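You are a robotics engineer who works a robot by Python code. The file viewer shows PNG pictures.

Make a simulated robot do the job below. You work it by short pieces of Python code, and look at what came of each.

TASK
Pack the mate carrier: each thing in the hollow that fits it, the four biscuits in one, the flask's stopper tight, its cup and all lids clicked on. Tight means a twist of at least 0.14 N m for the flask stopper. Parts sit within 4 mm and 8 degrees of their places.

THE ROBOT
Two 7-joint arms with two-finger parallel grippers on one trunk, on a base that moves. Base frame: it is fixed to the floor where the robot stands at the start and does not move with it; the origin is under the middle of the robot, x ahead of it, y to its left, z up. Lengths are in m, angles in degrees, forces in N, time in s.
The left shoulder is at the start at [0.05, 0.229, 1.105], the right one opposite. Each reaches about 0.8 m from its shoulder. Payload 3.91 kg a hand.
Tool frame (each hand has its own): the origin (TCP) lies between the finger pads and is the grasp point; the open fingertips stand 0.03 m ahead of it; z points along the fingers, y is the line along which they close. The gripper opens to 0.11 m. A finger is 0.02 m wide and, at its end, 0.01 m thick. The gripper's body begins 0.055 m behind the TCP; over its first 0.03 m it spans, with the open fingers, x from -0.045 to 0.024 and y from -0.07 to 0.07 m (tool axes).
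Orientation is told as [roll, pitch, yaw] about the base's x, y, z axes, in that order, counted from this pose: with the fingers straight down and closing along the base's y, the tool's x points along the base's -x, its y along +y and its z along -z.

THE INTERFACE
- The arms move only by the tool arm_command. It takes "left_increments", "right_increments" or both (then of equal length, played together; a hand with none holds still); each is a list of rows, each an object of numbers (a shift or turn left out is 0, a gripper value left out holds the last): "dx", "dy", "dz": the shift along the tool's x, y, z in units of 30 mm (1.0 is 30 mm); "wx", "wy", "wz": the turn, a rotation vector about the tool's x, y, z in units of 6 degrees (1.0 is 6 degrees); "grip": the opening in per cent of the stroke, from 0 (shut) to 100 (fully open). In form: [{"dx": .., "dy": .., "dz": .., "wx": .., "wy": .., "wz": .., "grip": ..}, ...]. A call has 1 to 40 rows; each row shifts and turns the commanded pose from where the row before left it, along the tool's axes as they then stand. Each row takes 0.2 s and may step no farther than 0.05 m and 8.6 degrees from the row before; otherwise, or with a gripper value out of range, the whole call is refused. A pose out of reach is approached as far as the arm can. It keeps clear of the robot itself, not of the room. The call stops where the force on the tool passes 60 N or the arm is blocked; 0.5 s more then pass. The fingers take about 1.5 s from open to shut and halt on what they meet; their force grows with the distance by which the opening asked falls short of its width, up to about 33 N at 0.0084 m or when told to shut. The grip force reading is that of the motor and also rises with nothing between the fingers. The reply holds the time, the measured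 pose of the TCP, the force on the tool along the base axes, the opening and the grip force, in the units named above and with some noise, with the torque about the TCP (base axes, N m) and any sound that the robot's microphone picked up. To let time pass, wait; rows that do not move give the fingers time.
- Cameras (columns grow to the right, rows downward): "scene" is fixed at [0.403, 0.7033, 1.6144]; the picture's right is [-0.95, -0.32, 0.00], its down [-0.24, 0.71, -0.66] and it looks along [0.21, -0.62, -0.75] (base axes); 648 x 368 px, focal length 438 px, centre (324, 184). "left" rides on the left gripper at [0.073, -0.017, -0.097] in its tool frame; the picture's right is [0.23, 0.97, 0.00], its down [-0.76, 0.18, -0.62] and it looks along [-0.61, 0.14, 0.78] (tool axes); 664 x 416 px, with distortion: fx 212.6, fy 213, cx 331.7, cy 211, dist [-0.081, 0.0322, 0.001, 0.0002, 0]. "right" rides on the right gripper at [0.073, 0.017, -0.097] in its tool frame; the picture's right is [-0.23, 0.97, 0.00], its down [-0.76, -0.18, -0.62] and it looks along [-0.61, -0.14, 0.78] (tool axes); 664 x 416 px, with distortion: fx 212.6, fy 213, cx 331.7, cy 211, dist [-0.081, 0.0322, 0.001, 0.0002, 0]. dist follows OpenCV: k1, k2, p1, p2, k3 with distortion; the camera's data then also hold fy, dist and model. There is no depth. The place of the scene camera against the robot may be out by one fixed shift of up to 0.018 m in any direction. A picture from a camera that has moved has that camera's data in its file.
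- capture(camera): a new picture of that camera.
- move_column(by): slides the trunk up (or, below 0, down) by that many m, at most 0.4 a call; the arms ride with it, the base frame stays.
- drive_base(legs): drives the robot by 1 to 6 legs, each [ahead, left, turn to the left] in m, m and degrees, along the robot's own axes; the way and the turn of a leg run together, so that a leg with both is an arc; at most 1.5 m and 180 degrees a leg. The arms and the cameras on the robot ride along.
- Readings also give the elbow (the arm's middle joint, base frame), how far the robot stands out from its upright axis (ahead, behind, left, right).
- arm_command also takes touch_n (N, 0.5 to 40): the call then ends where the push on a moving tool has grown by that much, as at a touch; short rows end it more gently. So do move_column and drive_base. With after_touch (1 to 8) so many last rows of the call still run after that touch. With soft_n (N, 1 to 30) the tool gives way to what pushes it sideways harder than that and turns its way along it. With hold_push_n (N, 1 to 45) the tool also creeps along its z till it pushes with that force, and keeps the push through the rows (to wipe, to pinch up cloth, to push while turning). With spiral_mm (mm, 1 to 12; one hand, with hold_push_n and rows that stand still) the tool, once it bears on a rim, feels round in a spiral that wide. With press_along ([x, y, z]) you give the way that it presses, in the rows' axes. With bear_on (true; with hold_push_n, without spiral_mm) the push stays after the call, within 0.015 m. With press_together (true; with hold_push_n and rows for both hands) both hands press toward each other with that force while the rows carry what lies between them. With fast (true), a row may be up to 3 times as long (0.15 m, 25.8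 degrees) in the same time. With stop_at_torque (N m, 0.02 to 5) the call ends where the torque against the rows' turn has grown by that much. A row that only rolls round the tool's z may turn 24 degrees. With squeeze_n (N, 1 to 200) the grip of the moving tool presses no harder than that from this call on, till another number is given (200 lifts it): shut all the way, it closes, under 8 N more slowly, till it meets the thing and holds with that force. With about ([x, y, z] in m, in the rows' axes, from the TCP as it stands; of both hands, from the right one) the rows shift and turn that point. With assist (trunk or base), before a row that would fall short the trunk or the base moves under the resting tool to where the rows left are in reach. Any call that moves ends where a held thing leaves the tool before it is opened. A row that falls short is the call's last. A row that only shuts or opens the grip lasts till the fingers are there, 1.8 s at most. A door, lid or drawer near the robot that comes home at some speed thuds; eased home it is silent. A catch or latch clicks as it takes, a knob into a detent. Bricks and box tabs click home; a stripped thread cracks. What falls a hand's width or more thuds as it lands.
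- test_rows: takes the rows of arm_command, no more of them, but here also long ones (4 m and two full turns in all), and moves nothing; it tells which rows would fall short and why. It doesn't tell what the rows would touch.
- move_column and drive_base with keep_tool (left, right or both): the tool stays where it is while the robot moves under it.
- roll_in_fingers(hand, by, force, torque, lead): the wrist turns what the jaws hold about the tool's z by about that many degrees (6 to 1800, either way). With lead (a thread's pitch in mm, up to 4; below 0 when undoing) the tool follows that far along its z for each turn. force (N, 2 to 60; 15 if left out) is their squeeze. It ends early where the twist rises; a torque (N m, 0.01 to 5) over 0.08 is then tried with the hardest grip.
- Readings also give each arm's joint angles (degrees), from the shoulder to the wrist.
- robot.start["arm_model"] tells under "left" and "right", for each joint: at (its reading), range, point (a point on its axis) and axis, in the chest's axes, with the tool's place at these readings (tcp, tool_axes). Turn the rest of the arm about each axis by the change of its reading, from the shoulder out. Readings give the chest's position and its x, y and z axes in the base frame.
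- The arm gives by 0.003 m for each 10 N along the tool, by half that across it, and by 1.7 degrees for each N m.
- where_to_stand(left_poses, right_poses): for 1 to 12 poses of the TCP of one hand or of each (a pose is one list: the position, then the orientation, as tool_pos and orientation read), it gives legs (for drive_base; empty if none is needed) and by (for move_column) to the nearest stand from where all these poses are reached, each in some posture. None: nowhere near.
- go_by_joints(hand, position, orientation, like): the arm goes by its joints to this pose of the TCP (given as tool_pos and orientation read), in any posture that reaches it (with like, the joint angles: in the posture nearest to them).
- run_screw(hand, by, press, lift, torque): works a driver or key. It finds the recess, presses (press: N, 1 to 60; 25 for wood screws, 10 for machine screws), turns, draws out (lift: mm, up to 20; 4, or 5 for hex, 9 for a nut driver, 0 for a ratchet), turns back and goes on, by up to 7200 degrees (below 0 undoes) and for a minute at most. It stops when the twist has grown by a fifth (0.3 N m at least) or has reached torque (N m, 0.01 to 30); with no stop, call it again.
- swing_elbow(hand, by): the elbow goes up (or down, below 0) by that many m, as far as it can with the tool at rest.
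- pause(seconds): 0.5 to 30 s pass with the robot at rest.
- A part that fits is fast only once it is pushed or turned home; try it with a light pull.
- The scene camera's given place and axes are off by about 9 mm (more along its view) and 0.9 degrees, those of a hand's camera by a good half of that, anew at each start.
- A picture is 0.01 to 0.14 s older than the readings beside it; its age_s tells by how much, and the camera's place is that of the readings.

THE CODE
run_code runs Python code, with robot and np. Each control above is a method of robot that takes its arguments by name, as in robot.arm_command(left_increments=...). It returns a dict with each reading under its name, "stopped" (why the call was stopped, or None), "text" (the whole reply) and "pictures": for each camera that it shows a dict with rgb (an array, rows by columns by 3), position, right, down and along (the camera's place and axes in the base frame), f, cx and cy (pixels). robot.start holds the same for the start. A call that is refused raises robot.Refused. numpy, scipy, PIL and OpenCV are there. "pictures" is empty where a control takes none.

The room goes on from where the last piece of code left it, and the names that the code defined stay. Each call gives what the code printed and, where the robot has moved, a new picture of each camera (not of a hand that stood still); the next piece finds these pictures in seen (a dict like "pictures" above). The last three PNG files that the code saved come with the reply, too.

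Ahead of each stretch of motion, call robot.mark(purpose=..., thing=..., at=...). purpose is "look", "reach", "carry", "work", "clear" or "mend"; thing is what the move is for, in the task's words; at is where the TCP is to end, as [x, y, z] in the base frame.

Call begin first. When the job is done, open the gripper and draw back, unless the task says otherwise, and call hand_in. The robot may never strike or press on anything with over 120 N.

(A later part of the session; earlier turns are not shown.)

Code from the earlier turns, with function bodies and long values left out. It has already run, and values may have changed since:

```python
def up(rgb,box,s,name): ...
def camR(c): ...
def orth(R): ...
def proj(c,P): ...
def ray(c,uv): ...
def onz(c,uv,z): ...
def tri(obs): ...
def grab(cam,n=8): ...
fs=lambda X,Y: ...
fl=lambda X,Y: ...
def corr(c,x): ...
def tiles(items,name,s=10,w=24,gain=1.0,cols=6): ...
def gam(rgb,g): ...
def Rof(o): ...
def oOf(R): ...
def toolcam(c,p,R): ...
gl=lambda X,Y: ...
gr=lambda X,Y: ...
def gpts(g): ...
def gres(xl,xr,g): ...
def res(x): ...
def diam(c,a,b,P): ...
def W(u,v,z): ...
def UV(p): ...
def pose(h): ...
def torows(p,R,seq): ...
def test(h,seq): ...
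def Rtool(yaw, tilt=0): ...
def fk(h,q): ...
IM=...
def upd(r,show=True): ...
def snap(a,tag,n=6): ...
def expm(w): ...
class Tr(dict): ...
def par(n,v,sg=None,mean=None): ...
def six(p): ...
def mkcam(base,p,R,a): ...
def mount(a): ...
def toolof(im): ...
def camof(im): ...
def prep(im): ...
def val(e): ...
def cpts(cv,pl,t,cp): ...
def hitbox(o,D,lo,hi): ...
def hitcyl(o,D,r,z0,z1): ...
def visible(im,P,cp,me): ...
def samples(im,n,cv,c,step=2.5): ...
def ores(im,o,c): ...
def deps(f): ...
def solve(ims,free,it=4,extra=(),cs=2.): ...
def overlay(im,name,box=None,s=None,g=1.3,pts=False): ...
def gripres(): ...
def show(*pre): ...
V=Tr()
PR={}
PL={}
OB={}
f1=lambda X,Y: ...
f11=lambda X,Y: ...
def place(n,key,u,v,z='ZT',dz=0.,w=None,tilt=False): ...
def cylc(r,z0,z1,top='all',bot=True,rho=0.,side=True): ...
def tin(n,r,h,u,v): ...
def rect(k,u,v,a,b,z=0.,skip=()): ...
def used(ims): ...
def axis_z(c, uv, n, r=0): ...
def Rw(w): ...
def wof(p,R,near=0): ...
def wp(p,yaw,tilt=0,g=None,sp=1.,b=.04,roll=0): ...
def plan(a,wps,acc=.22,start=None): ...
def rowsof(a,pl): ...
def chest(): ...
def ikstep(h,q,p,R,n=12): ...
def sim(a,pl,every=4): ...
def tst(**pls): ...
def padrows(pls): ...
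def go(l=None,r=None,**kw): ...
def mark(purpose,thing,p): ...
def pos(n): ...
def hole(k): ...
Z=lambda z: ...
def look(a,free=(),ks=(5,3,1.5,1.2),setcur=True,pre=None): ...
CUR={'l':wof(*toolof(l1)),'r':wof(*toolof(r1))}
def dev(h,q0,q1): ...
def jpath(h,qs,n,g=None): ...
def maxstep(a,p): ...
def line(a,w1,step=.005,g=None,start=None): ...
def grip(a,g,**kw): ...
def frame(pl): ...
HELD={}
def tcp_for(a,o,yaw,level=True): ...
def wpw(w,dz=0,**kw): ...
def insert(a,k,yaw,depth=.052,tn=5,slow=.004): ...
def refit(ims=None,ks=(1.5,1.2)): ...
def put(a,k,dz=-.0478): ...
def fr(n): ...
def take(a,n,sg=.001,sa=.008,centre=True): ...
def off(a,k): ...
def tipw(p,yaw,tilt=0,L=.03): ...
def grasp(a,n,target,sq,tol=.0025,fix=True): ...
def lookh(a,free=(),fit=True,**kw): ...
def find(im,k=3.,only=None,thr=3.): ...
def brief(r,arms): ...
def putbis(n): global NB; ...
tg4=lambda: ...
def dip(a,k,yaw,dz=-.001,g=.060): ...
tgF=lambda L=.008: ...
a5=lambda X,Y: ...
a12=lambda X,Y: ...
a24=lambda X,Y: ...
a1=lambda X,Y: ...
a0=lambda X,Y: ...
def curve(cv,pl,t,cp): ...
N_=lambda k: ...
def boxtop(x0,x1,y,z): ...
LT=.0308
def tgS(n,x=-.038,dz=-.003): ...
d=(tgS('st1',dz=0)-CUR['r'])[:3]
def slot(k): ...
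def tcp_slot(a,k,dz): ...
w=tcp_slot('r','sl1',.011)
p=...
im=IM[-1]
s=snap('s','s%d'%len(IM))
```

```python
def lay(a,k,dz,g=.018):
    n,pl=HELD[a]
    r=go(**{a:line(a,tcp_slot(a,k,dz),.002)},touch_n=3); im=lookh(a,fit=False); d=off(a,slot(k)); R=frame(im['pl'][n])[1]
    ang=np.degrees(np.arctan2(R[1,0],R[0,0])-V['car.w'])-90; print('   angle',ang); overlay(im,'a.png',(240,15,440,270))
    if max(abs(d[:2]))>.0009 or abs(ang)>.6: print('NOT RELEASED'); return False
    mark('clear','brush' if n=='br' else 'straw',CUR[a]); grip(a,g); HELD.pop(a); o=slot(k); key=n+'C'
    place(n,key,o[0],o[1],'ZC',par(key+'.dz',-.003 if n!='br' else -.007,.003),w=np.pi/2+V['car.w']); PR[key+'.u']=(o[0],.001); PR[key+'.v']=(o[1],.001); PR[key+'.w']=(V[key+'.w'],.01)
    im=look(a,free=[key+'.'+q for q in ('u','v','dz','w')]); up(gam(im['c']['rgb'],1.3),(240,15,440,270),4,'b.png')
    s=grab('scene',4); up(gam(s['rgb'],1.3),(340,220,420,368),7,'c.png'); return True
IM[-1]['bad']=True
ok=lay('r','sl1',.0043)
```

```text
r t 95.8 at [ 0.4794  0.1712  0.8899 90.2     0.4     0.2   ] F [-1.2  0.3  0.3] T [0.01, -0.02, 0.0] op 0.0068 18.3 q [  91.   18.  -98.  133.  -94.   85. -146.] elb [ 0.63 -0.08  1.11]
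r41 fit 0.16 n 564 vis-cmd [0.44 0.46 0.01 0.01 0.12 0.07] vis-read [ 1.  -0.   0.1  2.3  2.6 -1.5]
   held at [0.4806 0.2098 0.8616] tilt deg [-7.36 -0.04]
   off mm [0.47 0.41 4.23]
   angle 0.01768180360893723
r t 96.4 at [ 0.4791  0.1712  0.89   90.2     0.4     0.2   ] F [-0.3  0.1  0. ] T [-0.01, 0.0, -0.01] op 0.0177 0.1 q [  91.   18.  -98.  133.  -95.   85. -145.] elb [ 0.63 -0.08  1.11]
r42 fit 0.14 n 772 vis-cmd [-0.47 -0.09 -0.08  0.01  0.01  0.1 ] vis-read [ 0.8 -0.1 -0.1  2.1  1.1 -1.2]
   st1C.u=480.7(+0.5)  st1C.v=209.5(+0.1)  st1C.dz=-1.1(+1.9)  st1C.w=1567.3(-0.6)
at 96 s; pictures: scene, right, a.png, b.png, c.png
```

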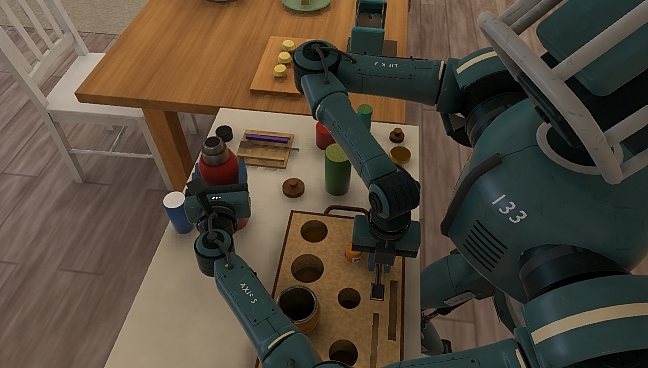

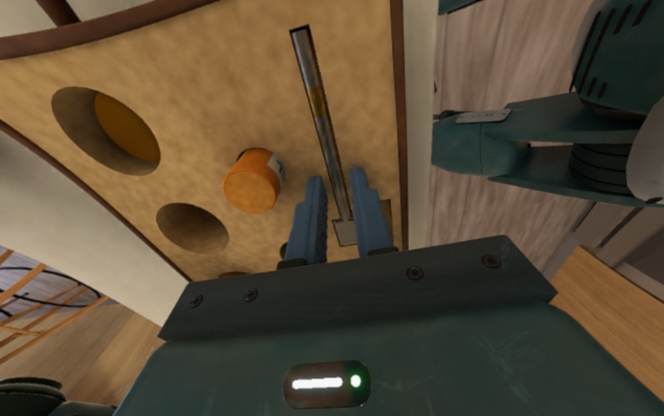

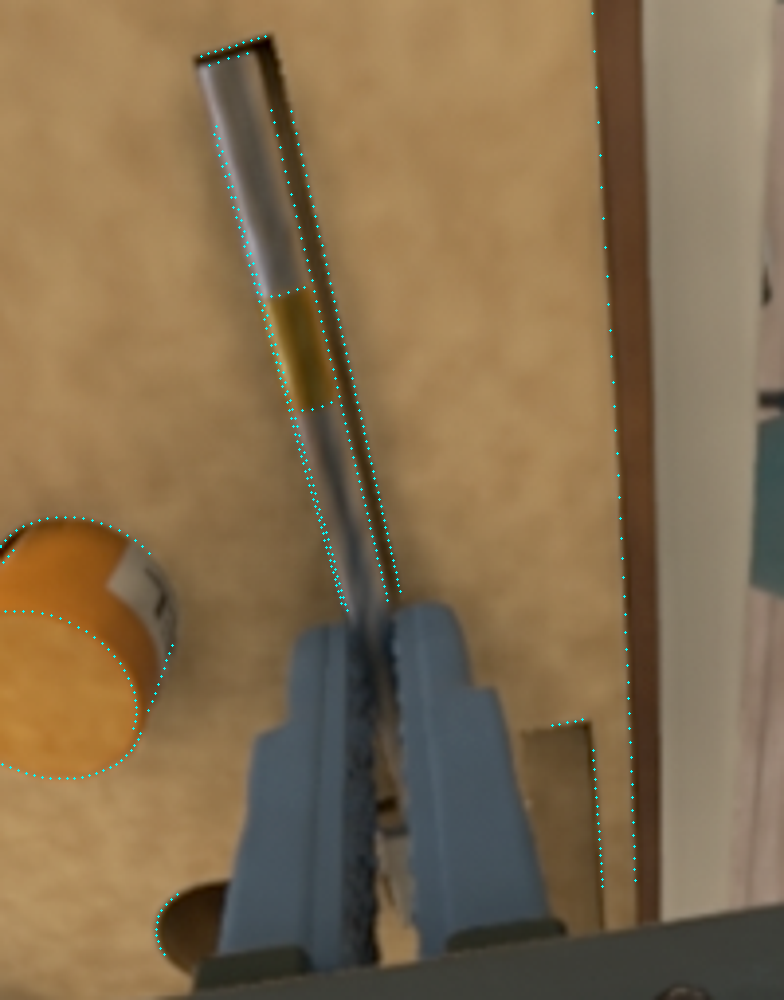

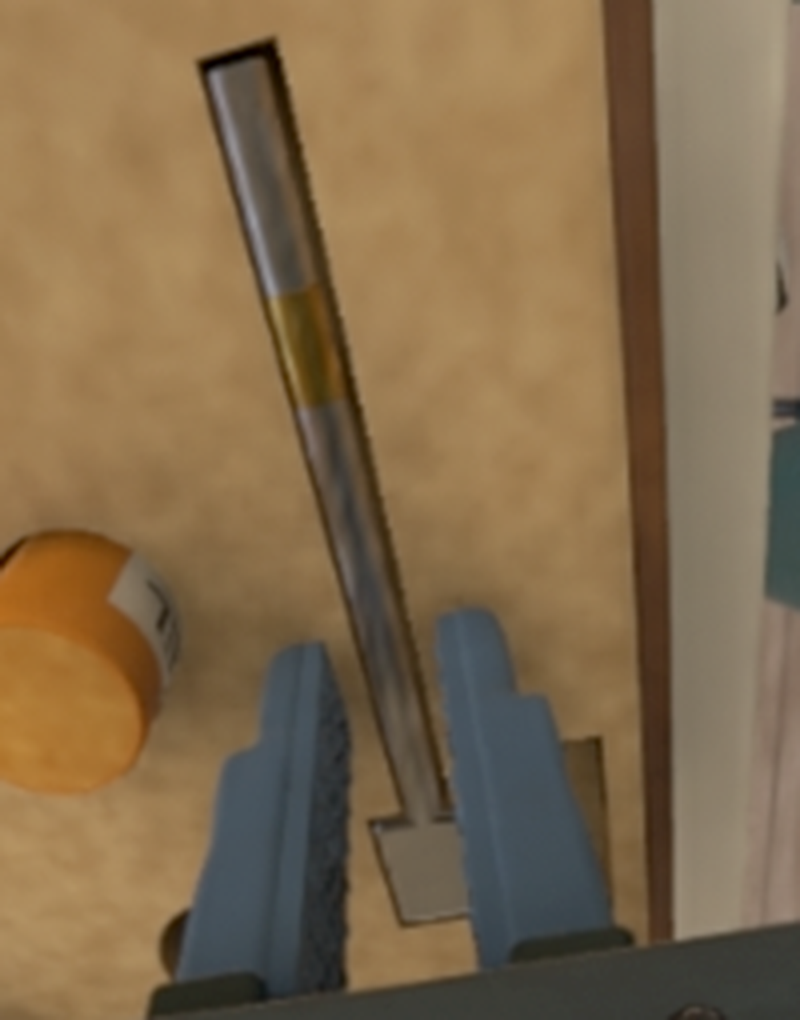

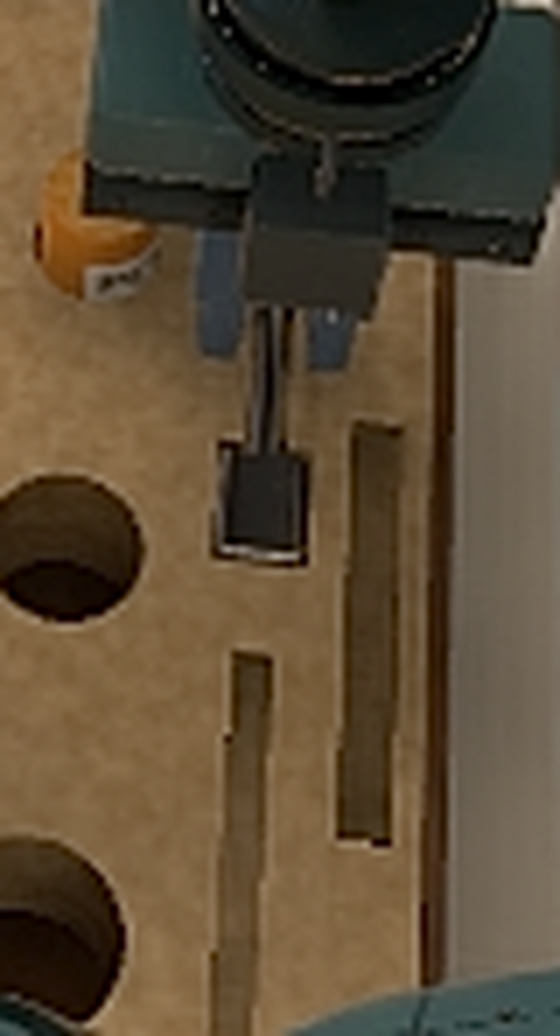

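```python
OB['st1']['curves']=[]
tgP=lambda:tipw(pos('stop')+Z(.005),-20,0,LT)
wg=tgP()
p=plan('r',[wpw(CUR['r'],.08,b=.03,sp=.6),wp([.63,-.06,.99],32,g=.066,b=.08),wpw(wg,.10,g=.066,b=.05),wpw(wg,.028,sp=.45)])
sim('r',p)
if tst(r=p):
    mark('reach','flask stopper',wg); go(r=p); im=look('r',free=fr('stop')); overlay(im,'a.png')
```

```text
r 3 [ 0.483  0.166  0.96  88.869  0.229  0.142] q [  98.   21.  -87.  133.  -81.   89. -146.] elbow [ 0.63 -0.1   1.15] err 0.000
r 7 [ 0.554  0.057  0.979 61.288  0.118  0.073] q [ 100.   50.  -86.  136.  -77.   94. -145.] elbow [ 0.57 -0.24  1.15] err 0.000
r 11 [ 0.645 -0.06   0.984 30.515  0.012  0.008] q [ 100.   70.  -88.  122.  -81.   98. -147.] elbow [ 0.49 -0.32  1.13] err 0.000
r 15 [ 0.791 -0.142  0.957  0.148  0.     0.   ] q [  96.   62.  -91.   85.  -88.   94. -147.] elbow [ 0.53 -0.29  1.13] err 0.000
r 19 [  0.886  -0.192   0.917 -18.837   0.      0.   ] q [  91.   45.  -92.   44.  -88.   89. -152.] elbow [ 0.59 -0.22  1.11] err 0.000
r 23 [  0.892  -0.195   0.864 -20.      0.      0.   ] q [  85.   42.  -92.   38.  -88.   83. -154.] elbow [ 0.59 -0.21  1.09] err 0.000
test: [24] every row is in reach
r t 101.6 at [  0.8899  -0.1931   0.8663 -19.8      0.1      0.3   ] F [0.3 0.4 0. ] T [-0.04, 0.01, -0.04] op 0.0662 0.1 q [  85.   43.  -92.   40.  -89.   84. -153.] elb [ 0.59 -0.21  1.09]
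r43 fit 0.29 n 464 vis-cmd [0.56 2.73 0.35 0.69 0.07 0.25] vis-read [ 1.5  0.9 -0.3 -0.3  0.5  7.2]
   stop.u=893.2(-0.8)  stop.v=-194.7(+5.3)
at 102 s; pictures: scene, right, a.png
```

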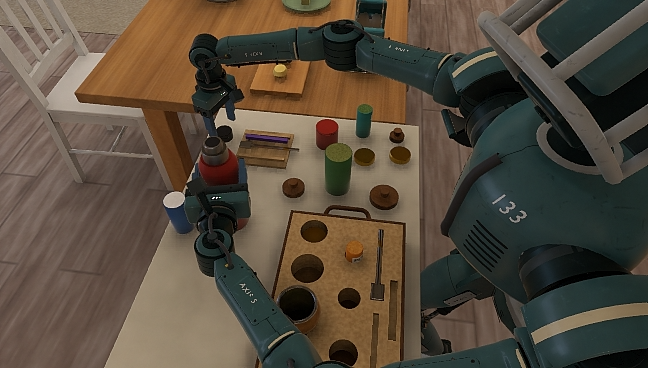

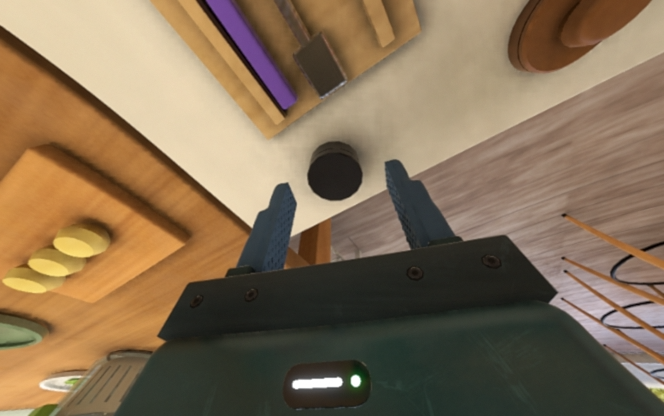

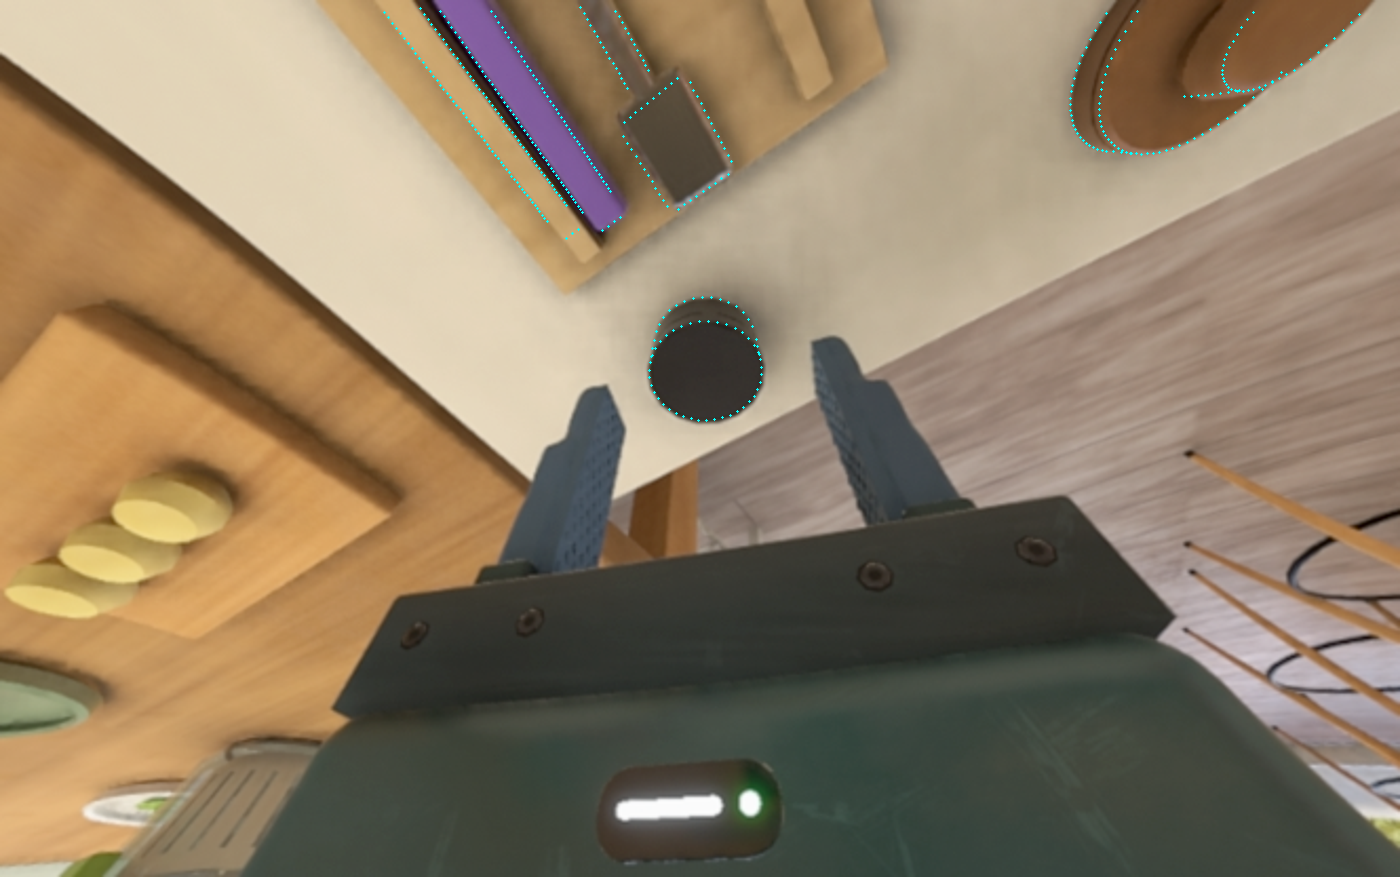

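```python
par('st.hh',.003,.0002); par('st.h0',-.002,.002); par('st.hw',.0105,.001); par('st.hL',.026,.002); par('rl.a',.059,.003); V['rl.u']=.780
OB['st2']['curves']=[('t','st.x0',-.003,'st.r',1),('t','st.x0',-.003,'st.r',-1),('r','st.x0','st.r',1),('r','st.b0','st.r',0),('r','st.b1','st.r',0)]
def slot(k):
    o,R=frame(PL['car'])
    if k=='sb': return o+R@np.array([V['sb.u'],V['sb.v'],0])
    return o+R@np.array([V[k+'.u'],V[k+'.v']-V['sl.L']+.0016-V['st.x0'],0])
refit(ks=(2.5,1.5,1.2)); show('stop','lidT','br','rl','bd','st2','st.','Z','r.','r43')
ok=grasp('r','stop',tgP,20,tol=.0015)
```

```text
l shift [0. 0. 0. 0. 0. 0.]
r shift [-0.94 -0.79  0.16 -0.33 -0.   -0.1 ]
refit 0.13030896752649102
stop.r=20.7(0.1)  stop.h=22.2(0.2)  stop.u=892.9(0.4)  stop.v=-195.7(0.3)
lidT.r=22.5(0.0)  lidT.u=885.9(0.3)  lidT.v=-37.3(0.2)
br.a=54.6(0.1)  br.b=5.2(0.0)  br.h=10.9(1.2)  br.u=779.9(0.3)  br.v=-191.4(0.3)  br.w=-20.4(1.0)
rl.a=58.9(0.1)  rl.b=4.0(0.0)  rl.h=8.5(1.2)  rl.u=780.1(0.3)  rl.v=-205.1(0.3)  rl.w=-0.0(1.0)
bd.h=6.8(1.2)
st2.dz=11.3(0.1)  st2.u=814.1(1.2)  st2.v=-164.3(0.3)  st2.w=-2.0(0.9)  st2.a=-0.3(49.9)
st.x0=-123.2(1.2)  st.r=3.7(0.0)  st.b0=-97.8(1.2)  st.b1=-82.6(1.2)  st.hL=26.0(0.1)  st.hw=10.5(0.1)  st.hh=3.0(0.1)  st.h0=-2.0(0.0)
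ZT=800.0(0.5)  ZC=857.1(0.5)
r.cx=50.1(67.2)  r.cy=-417.1(126.1)  r.f=-2.6(0.5)  r.m0=-3.9(0.1)  r.m1=-1.5(0.3)  r.m2=-3.8(0.4)  r.m3=0.5(0.8)  r.m4=-2.5(0.6)  r.m5=3.1(0.6)
r43.d0=0.5(0.3)  r43.d1=0.1(0.4)  r43.d2=-0.1(0.2)  r43.d3=1.3(1.1)  r43.d4=-0.1(1.2)  r43.d5=1.5(0.7)
r t 103.7 at [  0.8924  -0.1967   0.8364 -20.3      0.1      0.2   ] F [-0.3 -0.3  0.2] T [0.02, -0.02, -0.02] op 0.0662 0.1 q [  82.   41.  -91.   35.  -88.   81. -155.] elb [ 0.6  -0.2   1.07]
r44 fit 0.18 n 358 vis-cmd [ 0.76 -1.8  -0.24 -0.22  0.13  0.11] vis-read [ 0.6 -0.6  0.5  1.4  1.4  1. ]
   stop.u=892.8(-1.2)  stop.v=-195.8(+4.2)
   to go mm [-0.9  1.7  0.2]
NOT GRIPPED
at 104 s; pictures: scene, right, a.png
```

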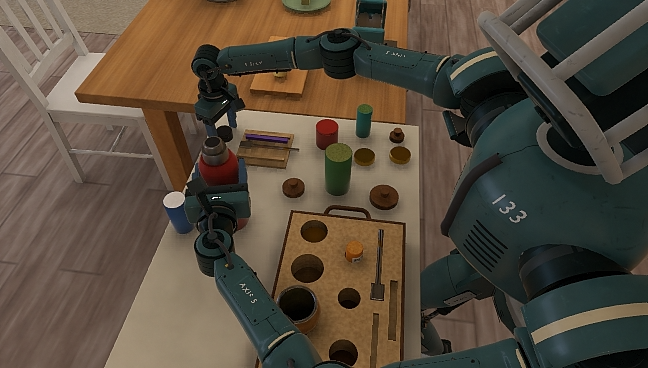

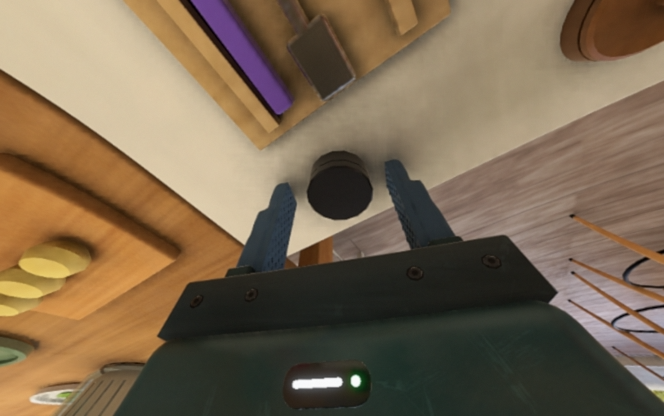

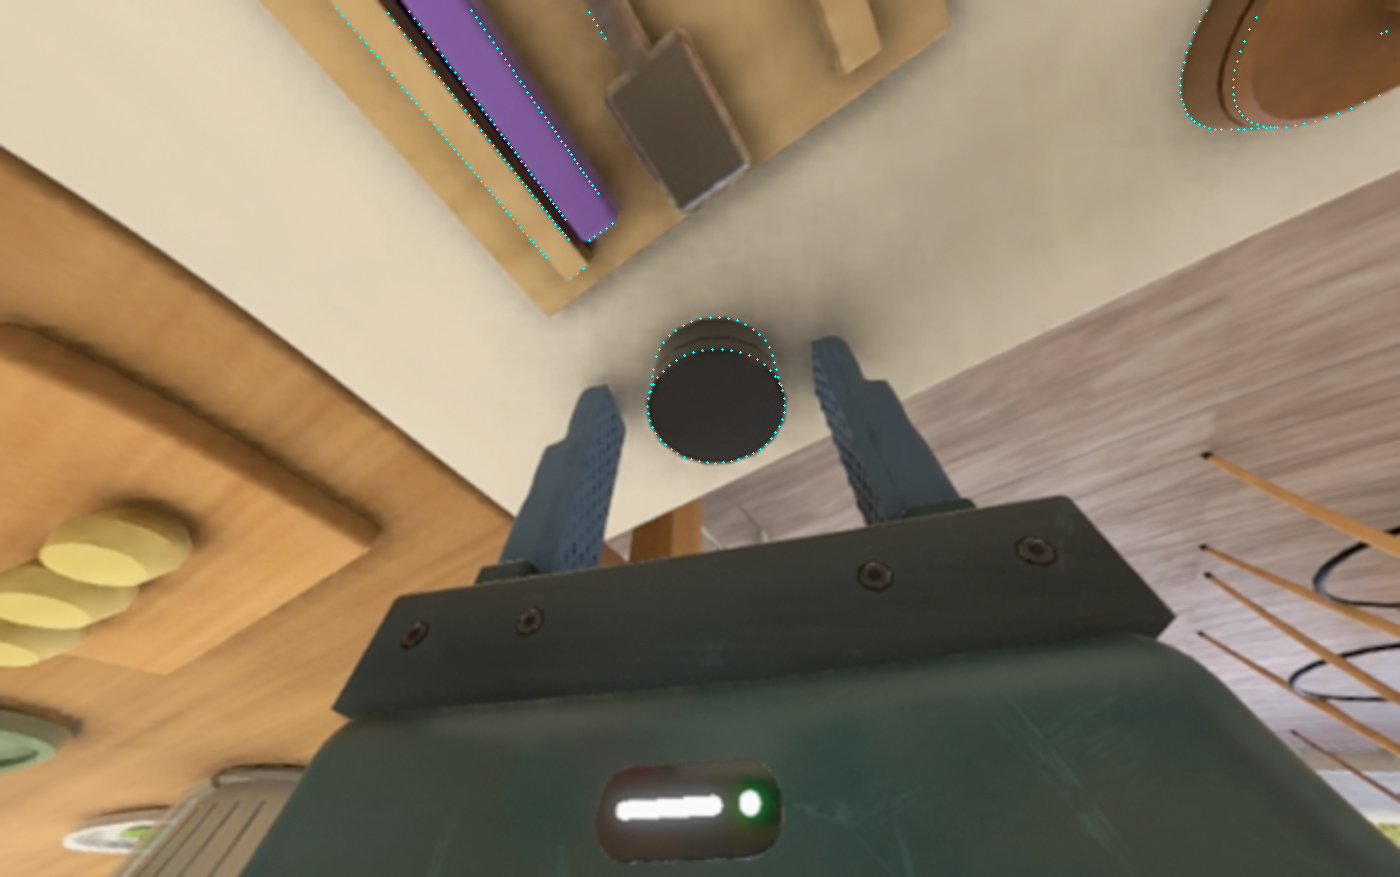

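```python
if grasp('r','stop',tgP,20,tol=.0012):
    def neck(h): o,R=frame(PL['flask']); return o+R[:,2]*h
    w=tcp_for('r',neck(V['flask.h4'])+Z(.012),25,level=False); print(w)
    p=plan('r',[wpw(CUR['r'],.08,b=.03,sp=.6),wp([.84,-.11,w[2]+.035],-5,b=.04),wpw(w,.03,b=.025,sp=.7),wpw(w,sp=.25)])
    sim('r',p)
    if tst(r=p):
        mark('carry','flask stopper',w[:3]-Z(.015)); go(r=p); im=lookh('r',free=['flask2.u','flask2.v']); off('r',neck(V['flask.h4'])); overlay(im,'b.png')
        il=look('l',pre=lambda i:i['pl'].update(stop=im['pl']['stop'])); il['bad']=True; overlay(il,'c.png',(240,0,500,200))
```

```text
r t 104.4 at [  0.8914  -0.1961   0.8364 -20.4     -0.4     -0.    ] F [ 0.3 -0.6 -0.3] T [-0.02, -0.02, -0.03] op 0.0662 0.1 q [  82.   42.  -92.   38.  -88.   80. -154.] elb [ 0.59 -0.2   1.07]
r45 fit 0.19 n 380 vis-cmd [-0.33  0.33  0.13 -0.25 -0.36 -0.12] vis-read [0.7 0.8 0.5 2.6 1.  1.5]
   stop.u=892.7(-1.3)  stop.v=-195.8(+4.2)
   to go mm [ 0.3 -0.4 -0.1]
r t 105.8 at [  0.8916  -0.1963   0.8361 -20.5      0.      -0.3   ] F [0.1 0.  0. ] T [-0.01, 0.0, -0.01] op 0.0422 17.8 q [  82.   41.  -91.   36.  -88.   81. -155.] elb [ 0.59 -0.2   1.07]
r46 fit 0.17 n 347 vis-cmd [ 0.24 -0.07  0.21 -0.06  0.15 -0.12] vis-read [ 0.6  0.2  0.4 -1.9 -1.8  1.6]
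   stopH46.u=0.3(-0.1)  stopH46.v=0.1(+0.2)  stopH46.z=-35.6(+0.3)  stopH46.a=-6.8(-6.8)  stopH46.b=-10.9(-10.9)
   held at [ 0.8929 -0.1953  0.8005] tilt deg [-0.53  0.23]
[ 0.8059  0.0537  1.083  25.     -0.3572 -0.1154]
r 3 [  0.892  -0.194   0.909 -19.989  -0.205  -0.228] q [  89.   44.  -91.   41.  -89.   88. -153.] elbow [ 0.59 -0.21  1.11] err 0.000
r 7 [  0.858  -0.139   1.05  -10.176  -0.071  -0.079] q [ 104.   46.  -89.   56.  -88.  104. -149.] elbow [ 0.58 -0.22  1.17] err 0.000
r 11 [ 0.826 -0.044  1.116  7.012 -0.143 -0.046] q [ 109.   39.  -86.   63.  -83.  111. -151.] elbow [ 0.59 -0.19  1.2 ] err 0.000
r 15 [ 0.807  0.047  1.108 23.748 -0.342 -0.111] q [ 108.   31.  -85.   67.  -81.  109. -155.] elbow [ 0.6  -0.15  1.2 ] err 0.000
r 18 [ 0.806  0.054  1.083 25.    -0.357 -0.115] q [ 105.   32.  -85.   70.  -82.  106. -155.] elbow [ 0.61 -0.16  1.18] err 0.000
test: [19] every row is in reach
r t 109.9 at [ 0.8053  0.0524  1.0835 25.     -0.3    -0.2   ] F [-0.3 -0.  -0.9] T [-0.04, 0.01, 0.01] op 0.0422 18.1 q [ 108.   32.  -89.   71.  -79.  104. -155.] elb [ 0.6  -0.16  1.19]
r47 fit 0.19 n 590 vis-cmd [ 1.31 -0.65 -0.4  -0.06  0.03 -0.12] vis-read [ 2.1  0.5 -0.5  0.5 -0.1 -1.7]
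   stopH46.u=0.1(-0.3)  stopH46.v=0.1(+0.2)  stopH46.z=-35.6(+0.4)  stopH46.a=-0.3(-0.3)  stopH46.b=-10.6(-10.6)  flask2.u=804.1(-0.4)  flask2.v=62.7(+5.1)
   held at [0.8072 0.0533 1.047 ] tilt deg [-0.36 -0.51]
   off mm [ 0.94 -3.05 11.67]
l48 fit 0.37 n 479 vis-cmd [-0.07  0.6  -0.24 -1.82  0.12  1.82] vis-read [ 0.7  1.9 -0.3 -1.9  1.   0.6]
at 110 s; pictures: scene, right, a.png, b.png, c.png
```

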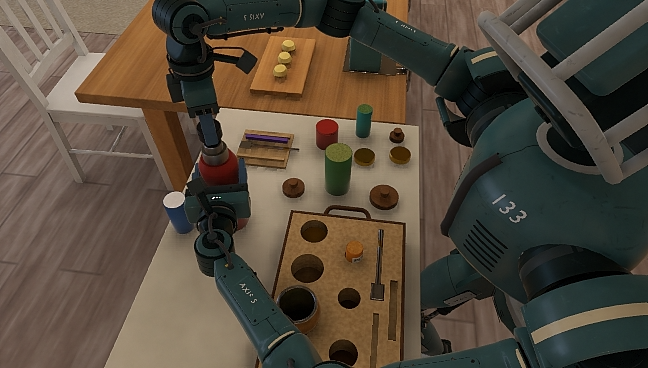

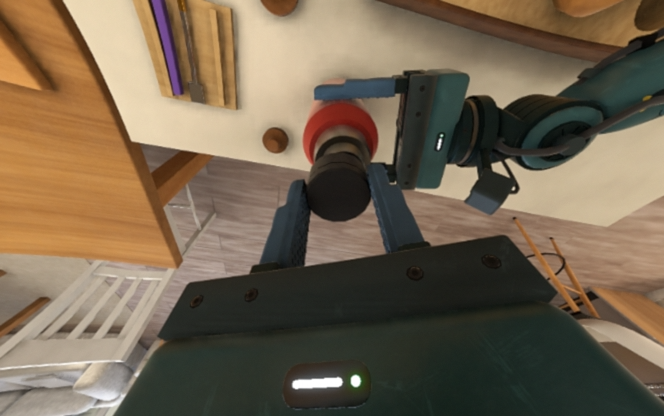

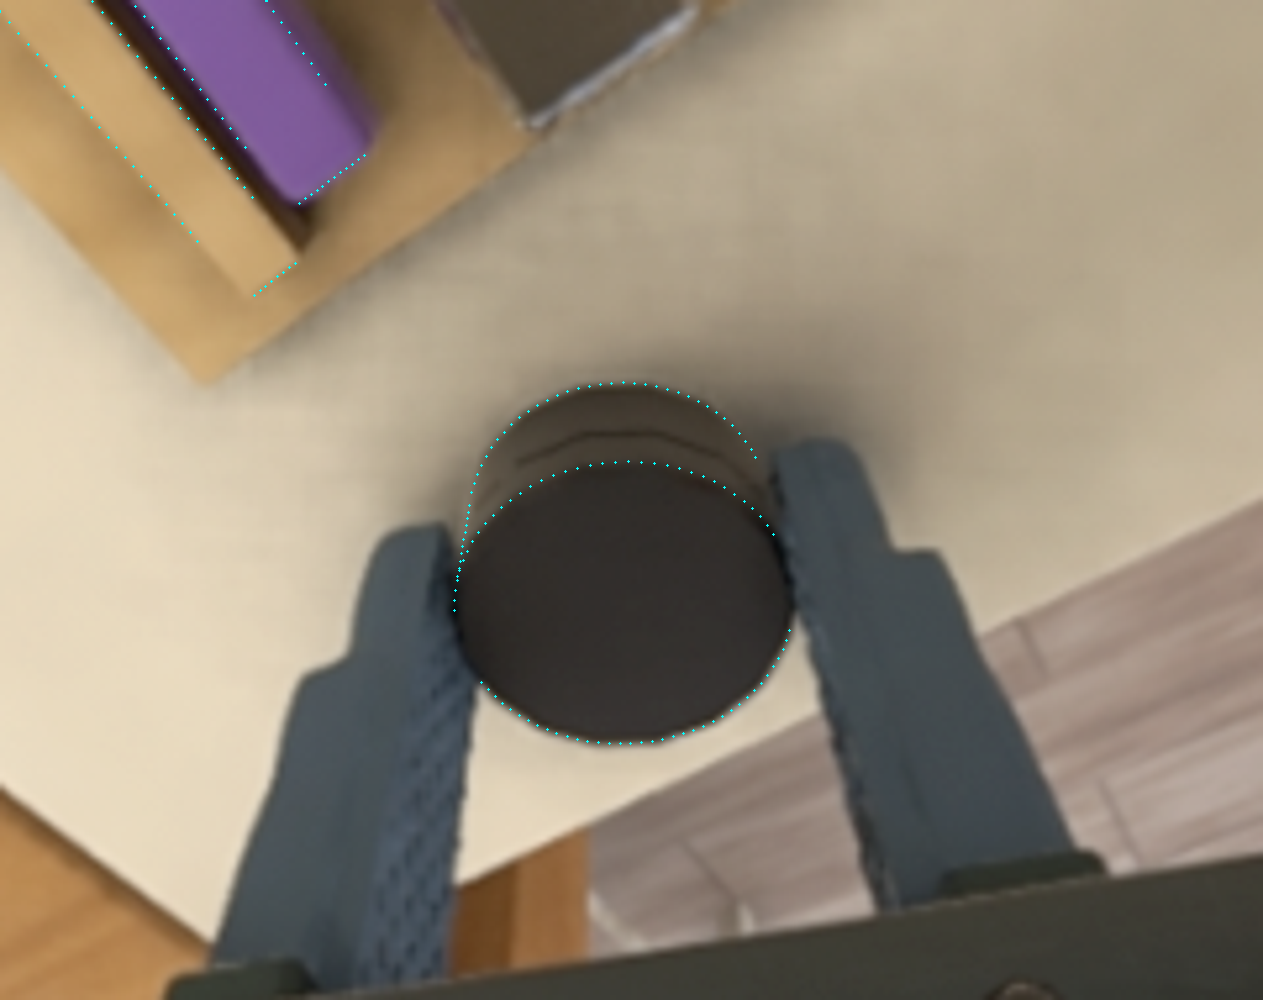

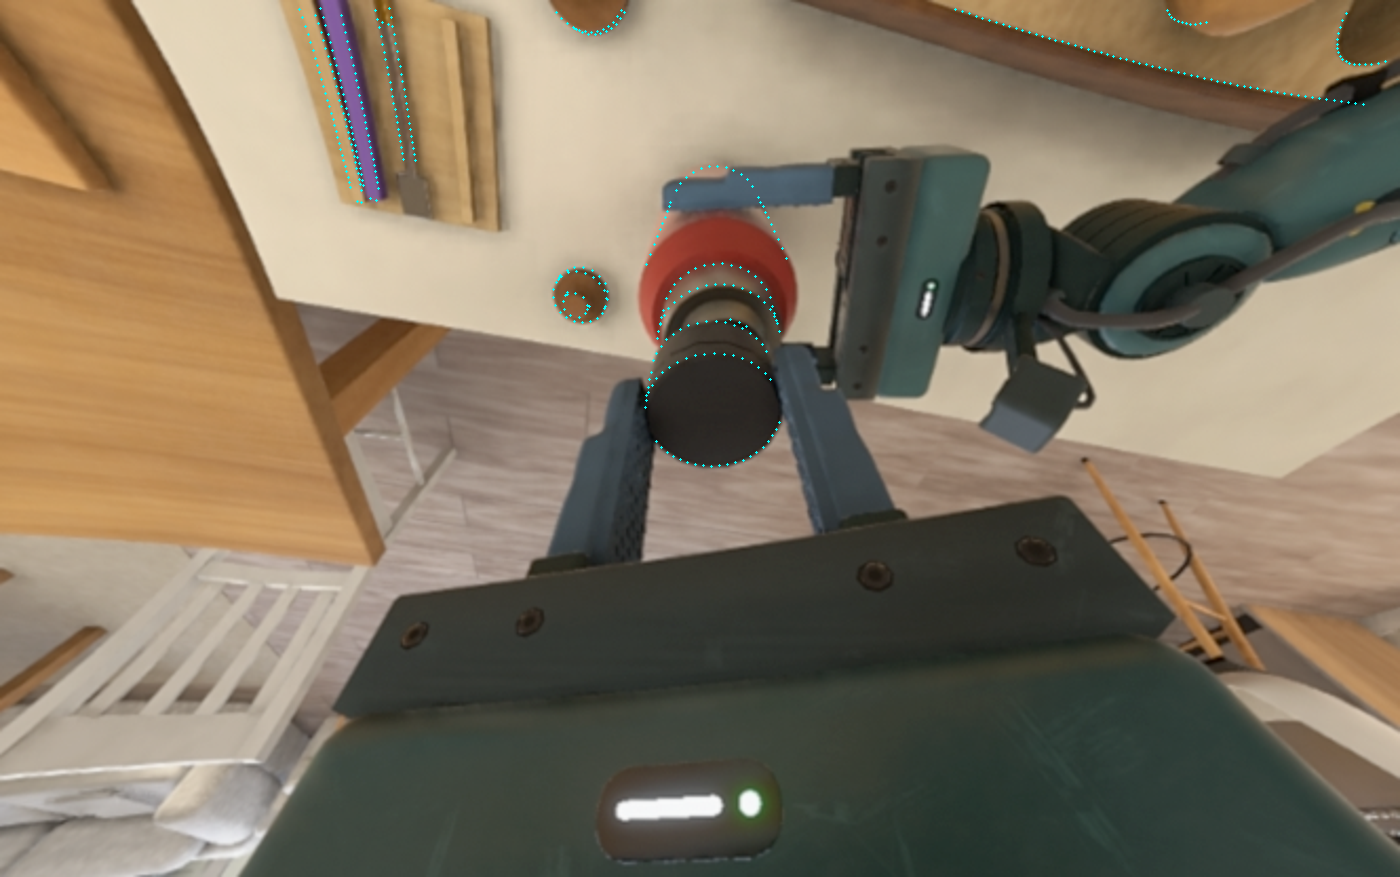

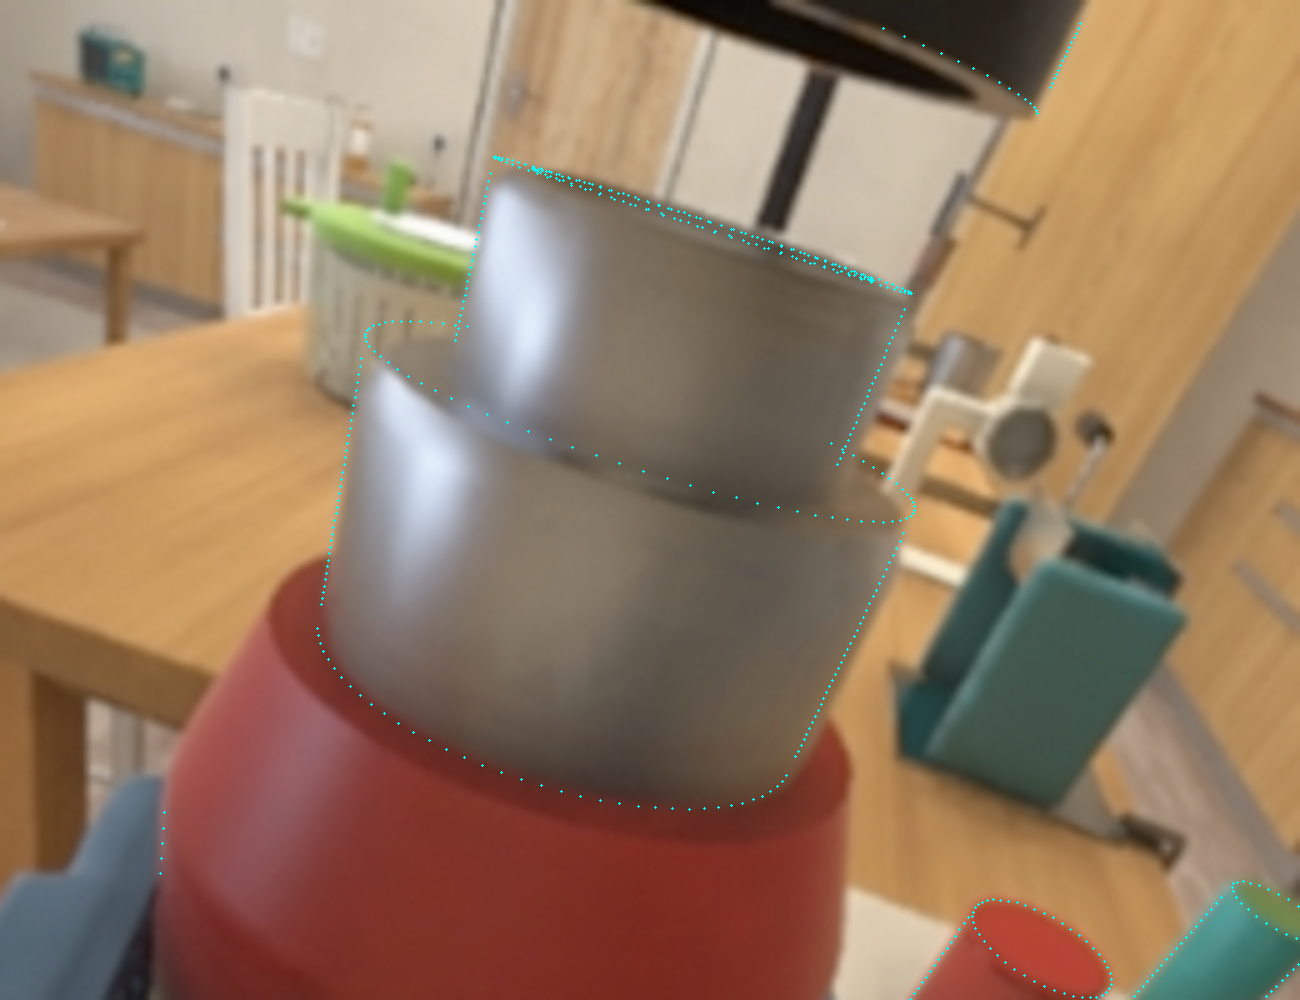

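```python
place('flask','flask3',.8048,.0585,tilt=True); PR['flask3.u']=(.8045,.001); PR['flask3.v']=(.058,.001); PR['flask3.a']=PR['flask3.b']=(0,.003)
FF=['flask3.'+k for k in 'uvab']
def both(ir,il,n,fit=True):
    for i in (ir,il): i['pl']['flask']=PL['flask']
    ir['mask']=lambda uv:~((uv[:,0]>308)&(uv[:,0]<480)&(uv[:,1]>60)&(uv[:,1]<108))
    pl=HELD['r'][1]; f=FF+[i['tag']+'.d%d'%j for i in (ir,il) for j in range(6)]+([pl[k] for k in 'uvab'] if fit else [])
    for k in (4,2.5,1.5):
        find(ir,k);find(il,k); e=solve([ir,il],f,3)
    CUR['r']=wof(*toolof(ir),CUR['r'][3]); CUR['l']=wof(*toolof(il),CUR['l'][3]); show('flask3',pl['u'][:-1])
    o,R=frame(ir['pl'][n]); d=o-neck(V['flask.h4']); print('fit',e,'off',d*1e3,'tilt',np.degrees(R[:2,2]-frame(PL['flask'])[1][:2,2])); return d
PR['stopH46.a']=PR['stopH46.b']=(0,.003)
both(IM[-2],IM[-1],'stop')
def two(n,fit=True):
    ir=lookh('r',fit=False); ir.pop('skip',None); il=look('l',pre=lambda i:i['pl'].update({n:ir['pl'][n]})); il['bad']=ir['bad']=True
    d=both(ir,il,n,fit); overlay(ir,'a.png',(260,80,420,240)); overlay(il,'b.png',(240,0,500,200)); return d
go(r=line('r',tcp_for('r',neck(V['flask.h4'])+Z(.003),25),.003),touch_n=3); d=two('stop')
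```

```text
flask3.u=803.9(0.1)  flask3.v=58.7(0.2)  flask3.a=4.1(1.0)  flask3.b=-0.9(0.6)
stopH46.u=0.4(0.1)  stopH46.v=-0.6(0.1)  stopH46.z=-35.6(0.1)  stopH46.a=1.0(2.5)  stopH46.b=-3.3(2.2)
fit 0.31837970867553717 off [ 2.1252 -5.2219 11.4851] tilt [-0.4253 -0.0909]
r t 111.1 at [ 0.8017  0.0579  1.0744 25.      0.3     0.1   ] F [ 0.4 -0.6  0.7] T [0.0, -0.03, -0.03] op 0.0422 17.3 q [ 107.   32.  -89.   72.  -79.  104. -154.] elb [ 0.61 -0.16  1.19]
r49 fit 0.23 n 520 vis-cmd [ 0.62 -0.01  0.23 -0.12  0.23  0.19] vis-read [ 0.9  0.2  0.4  1.1 -4.2 -2.7]
   held at [0.8042 0.0575 1.0387] tilt deg [0.13 0.27]
l50 fit 0.32 n 502 vis-cmd [ 0.17 -0.44  0.22  0.5  -0.27 -0.5 ] vis-read [-0.7  0.4 -0.1  3.5  0.9  2.6]
flask3.u=804.4(0.1)  flask3.v=58.5(0.2)  flask3.a=4.6(0.9)  flask3.b=-1.1(0.7)
stopH46.u=-0.1(0.1)  stopH46.v=0.1(0.1)  stopH46.z=-35.6(0.1)  stopH46.a=1.2(1.7)  stopH46.b=-3.5(1.7)
fit 0.24633621282046797 off [-0.0543  0.3808  2.962 ] tilt [0.3966 0.5409]
at 111 s; pictures: scene, right, a.png, b.png
```

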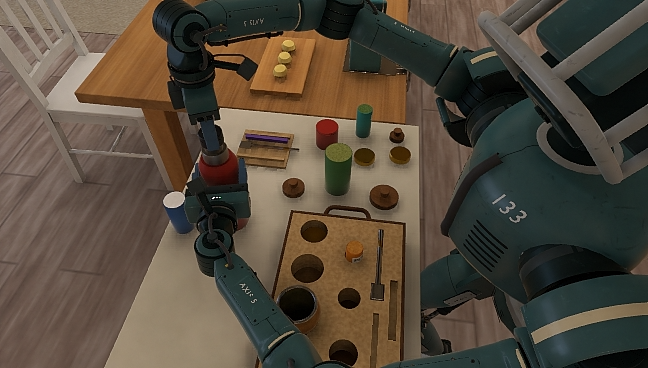

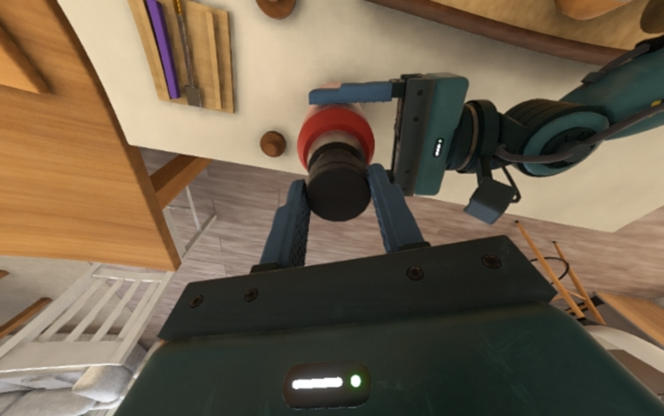

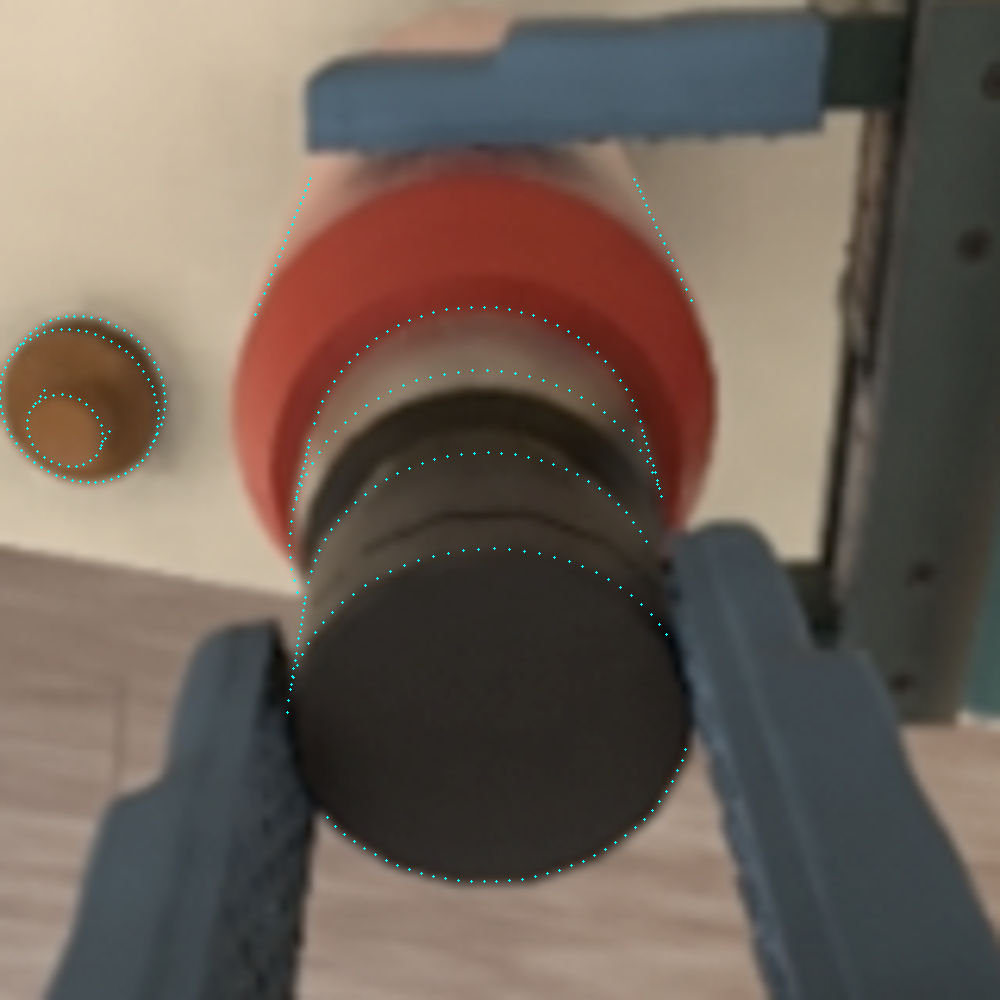

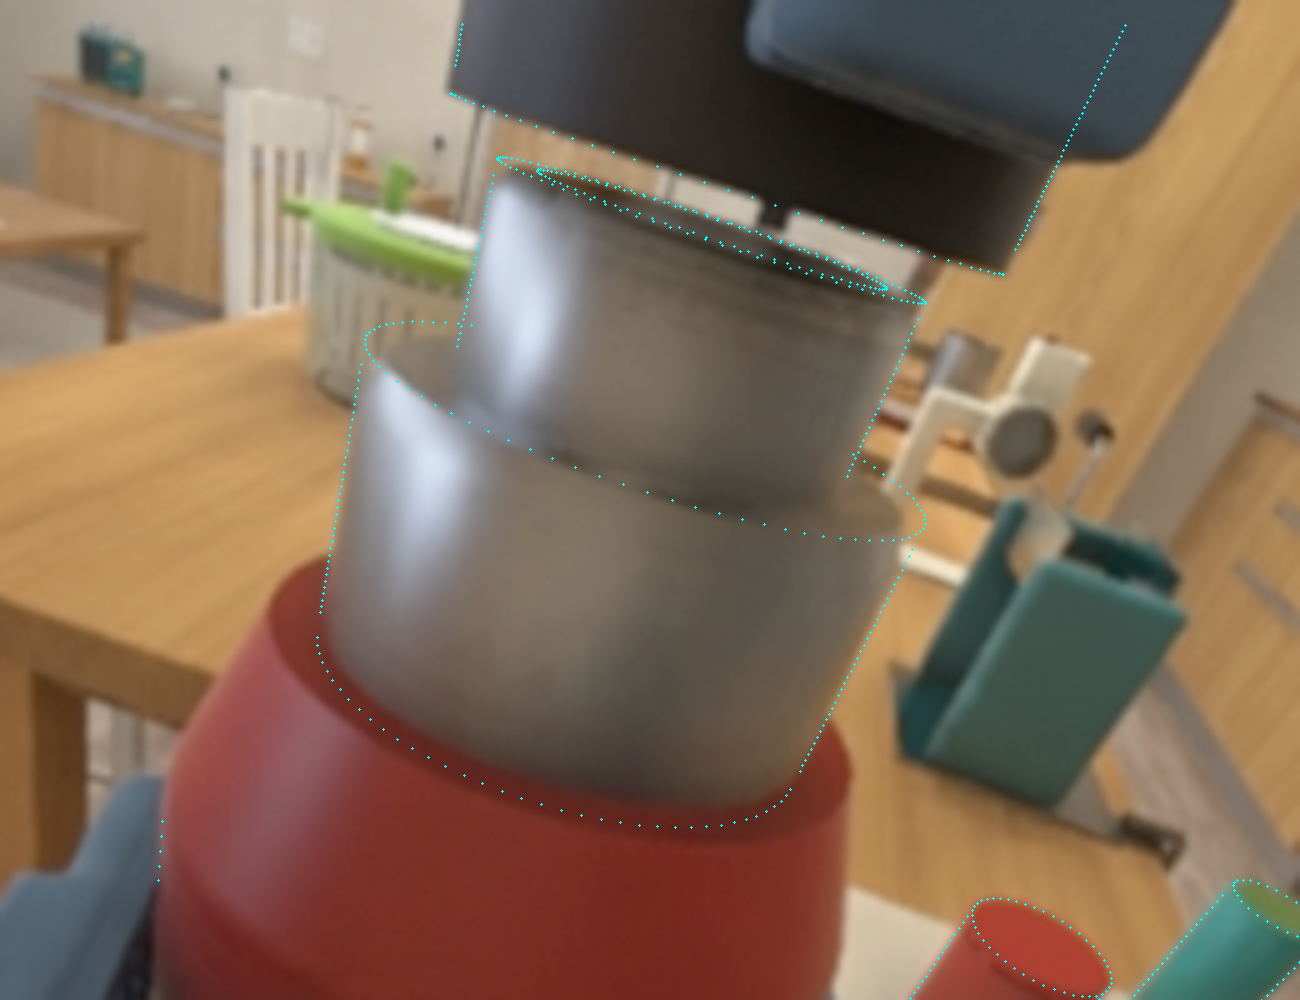

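```python
w=CUR['r'].copy(); w[1]-=.0002; w[4]=0; w[5]=0; z0=w[2]; w[2]-=.017
r=go(r=line('r',w,.0015),touch_n=4); print('down',z0-CUR['r'][2]); brief(r,'l')
def side(name='a.png'): c=grab('left',4); up(gam(c['rgb'],1.3),(240,0,500,200),5,name)
side(); im=lookh('r',fit=False); im['bad']=True
```

```text
r t 112.9 at [ 0.8026  0.0578  1.0665 25.      0.3     0.1   ] F [ 0.4 -0.4 -2.3] T [0.03, -0.06, 0.0] op 0.0422 17.9 q [ 106.   32.  -90.   72.  -79.  103. -154.] elb [ 0.61 -0.16  1.19]
  stopped: stopped in row 7 (right hand): the force on the tool changed by as much as was asked; the commanded pose now lies on the row's line, as far along as the tool got {}
down 0.007449381568026325
l t 112.9 at [  0.802    0.0645   0.9572 104.6     84.5      0.5   ] F [-1.3  0.6  2.7] T [-0.02, 0.03, 0.0] op 0.0734 32.8 q [ 69.   5. -80.  62. -28.  29. -87.] elb [0.53 0.45 1.  ]
  stopped: stopped in row 7 (right hand): the force on the tool changed by as much as was asked; the commanded pose now lies on the row's line, as far along as the tool got {}
r51 fit 0.21 n 509 vis-cmd [ 1.49  0.05 -1.13 -0.12 -0.2  -0.02] vis-read [ 1.3 -0.4 -0.2  1.7 -2.3 -2.3]
   held at [0.8037 0.0576 1.0298] tilt deg [0.24 0.18]
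at 113 s; pictures: scene, right, a.png
```

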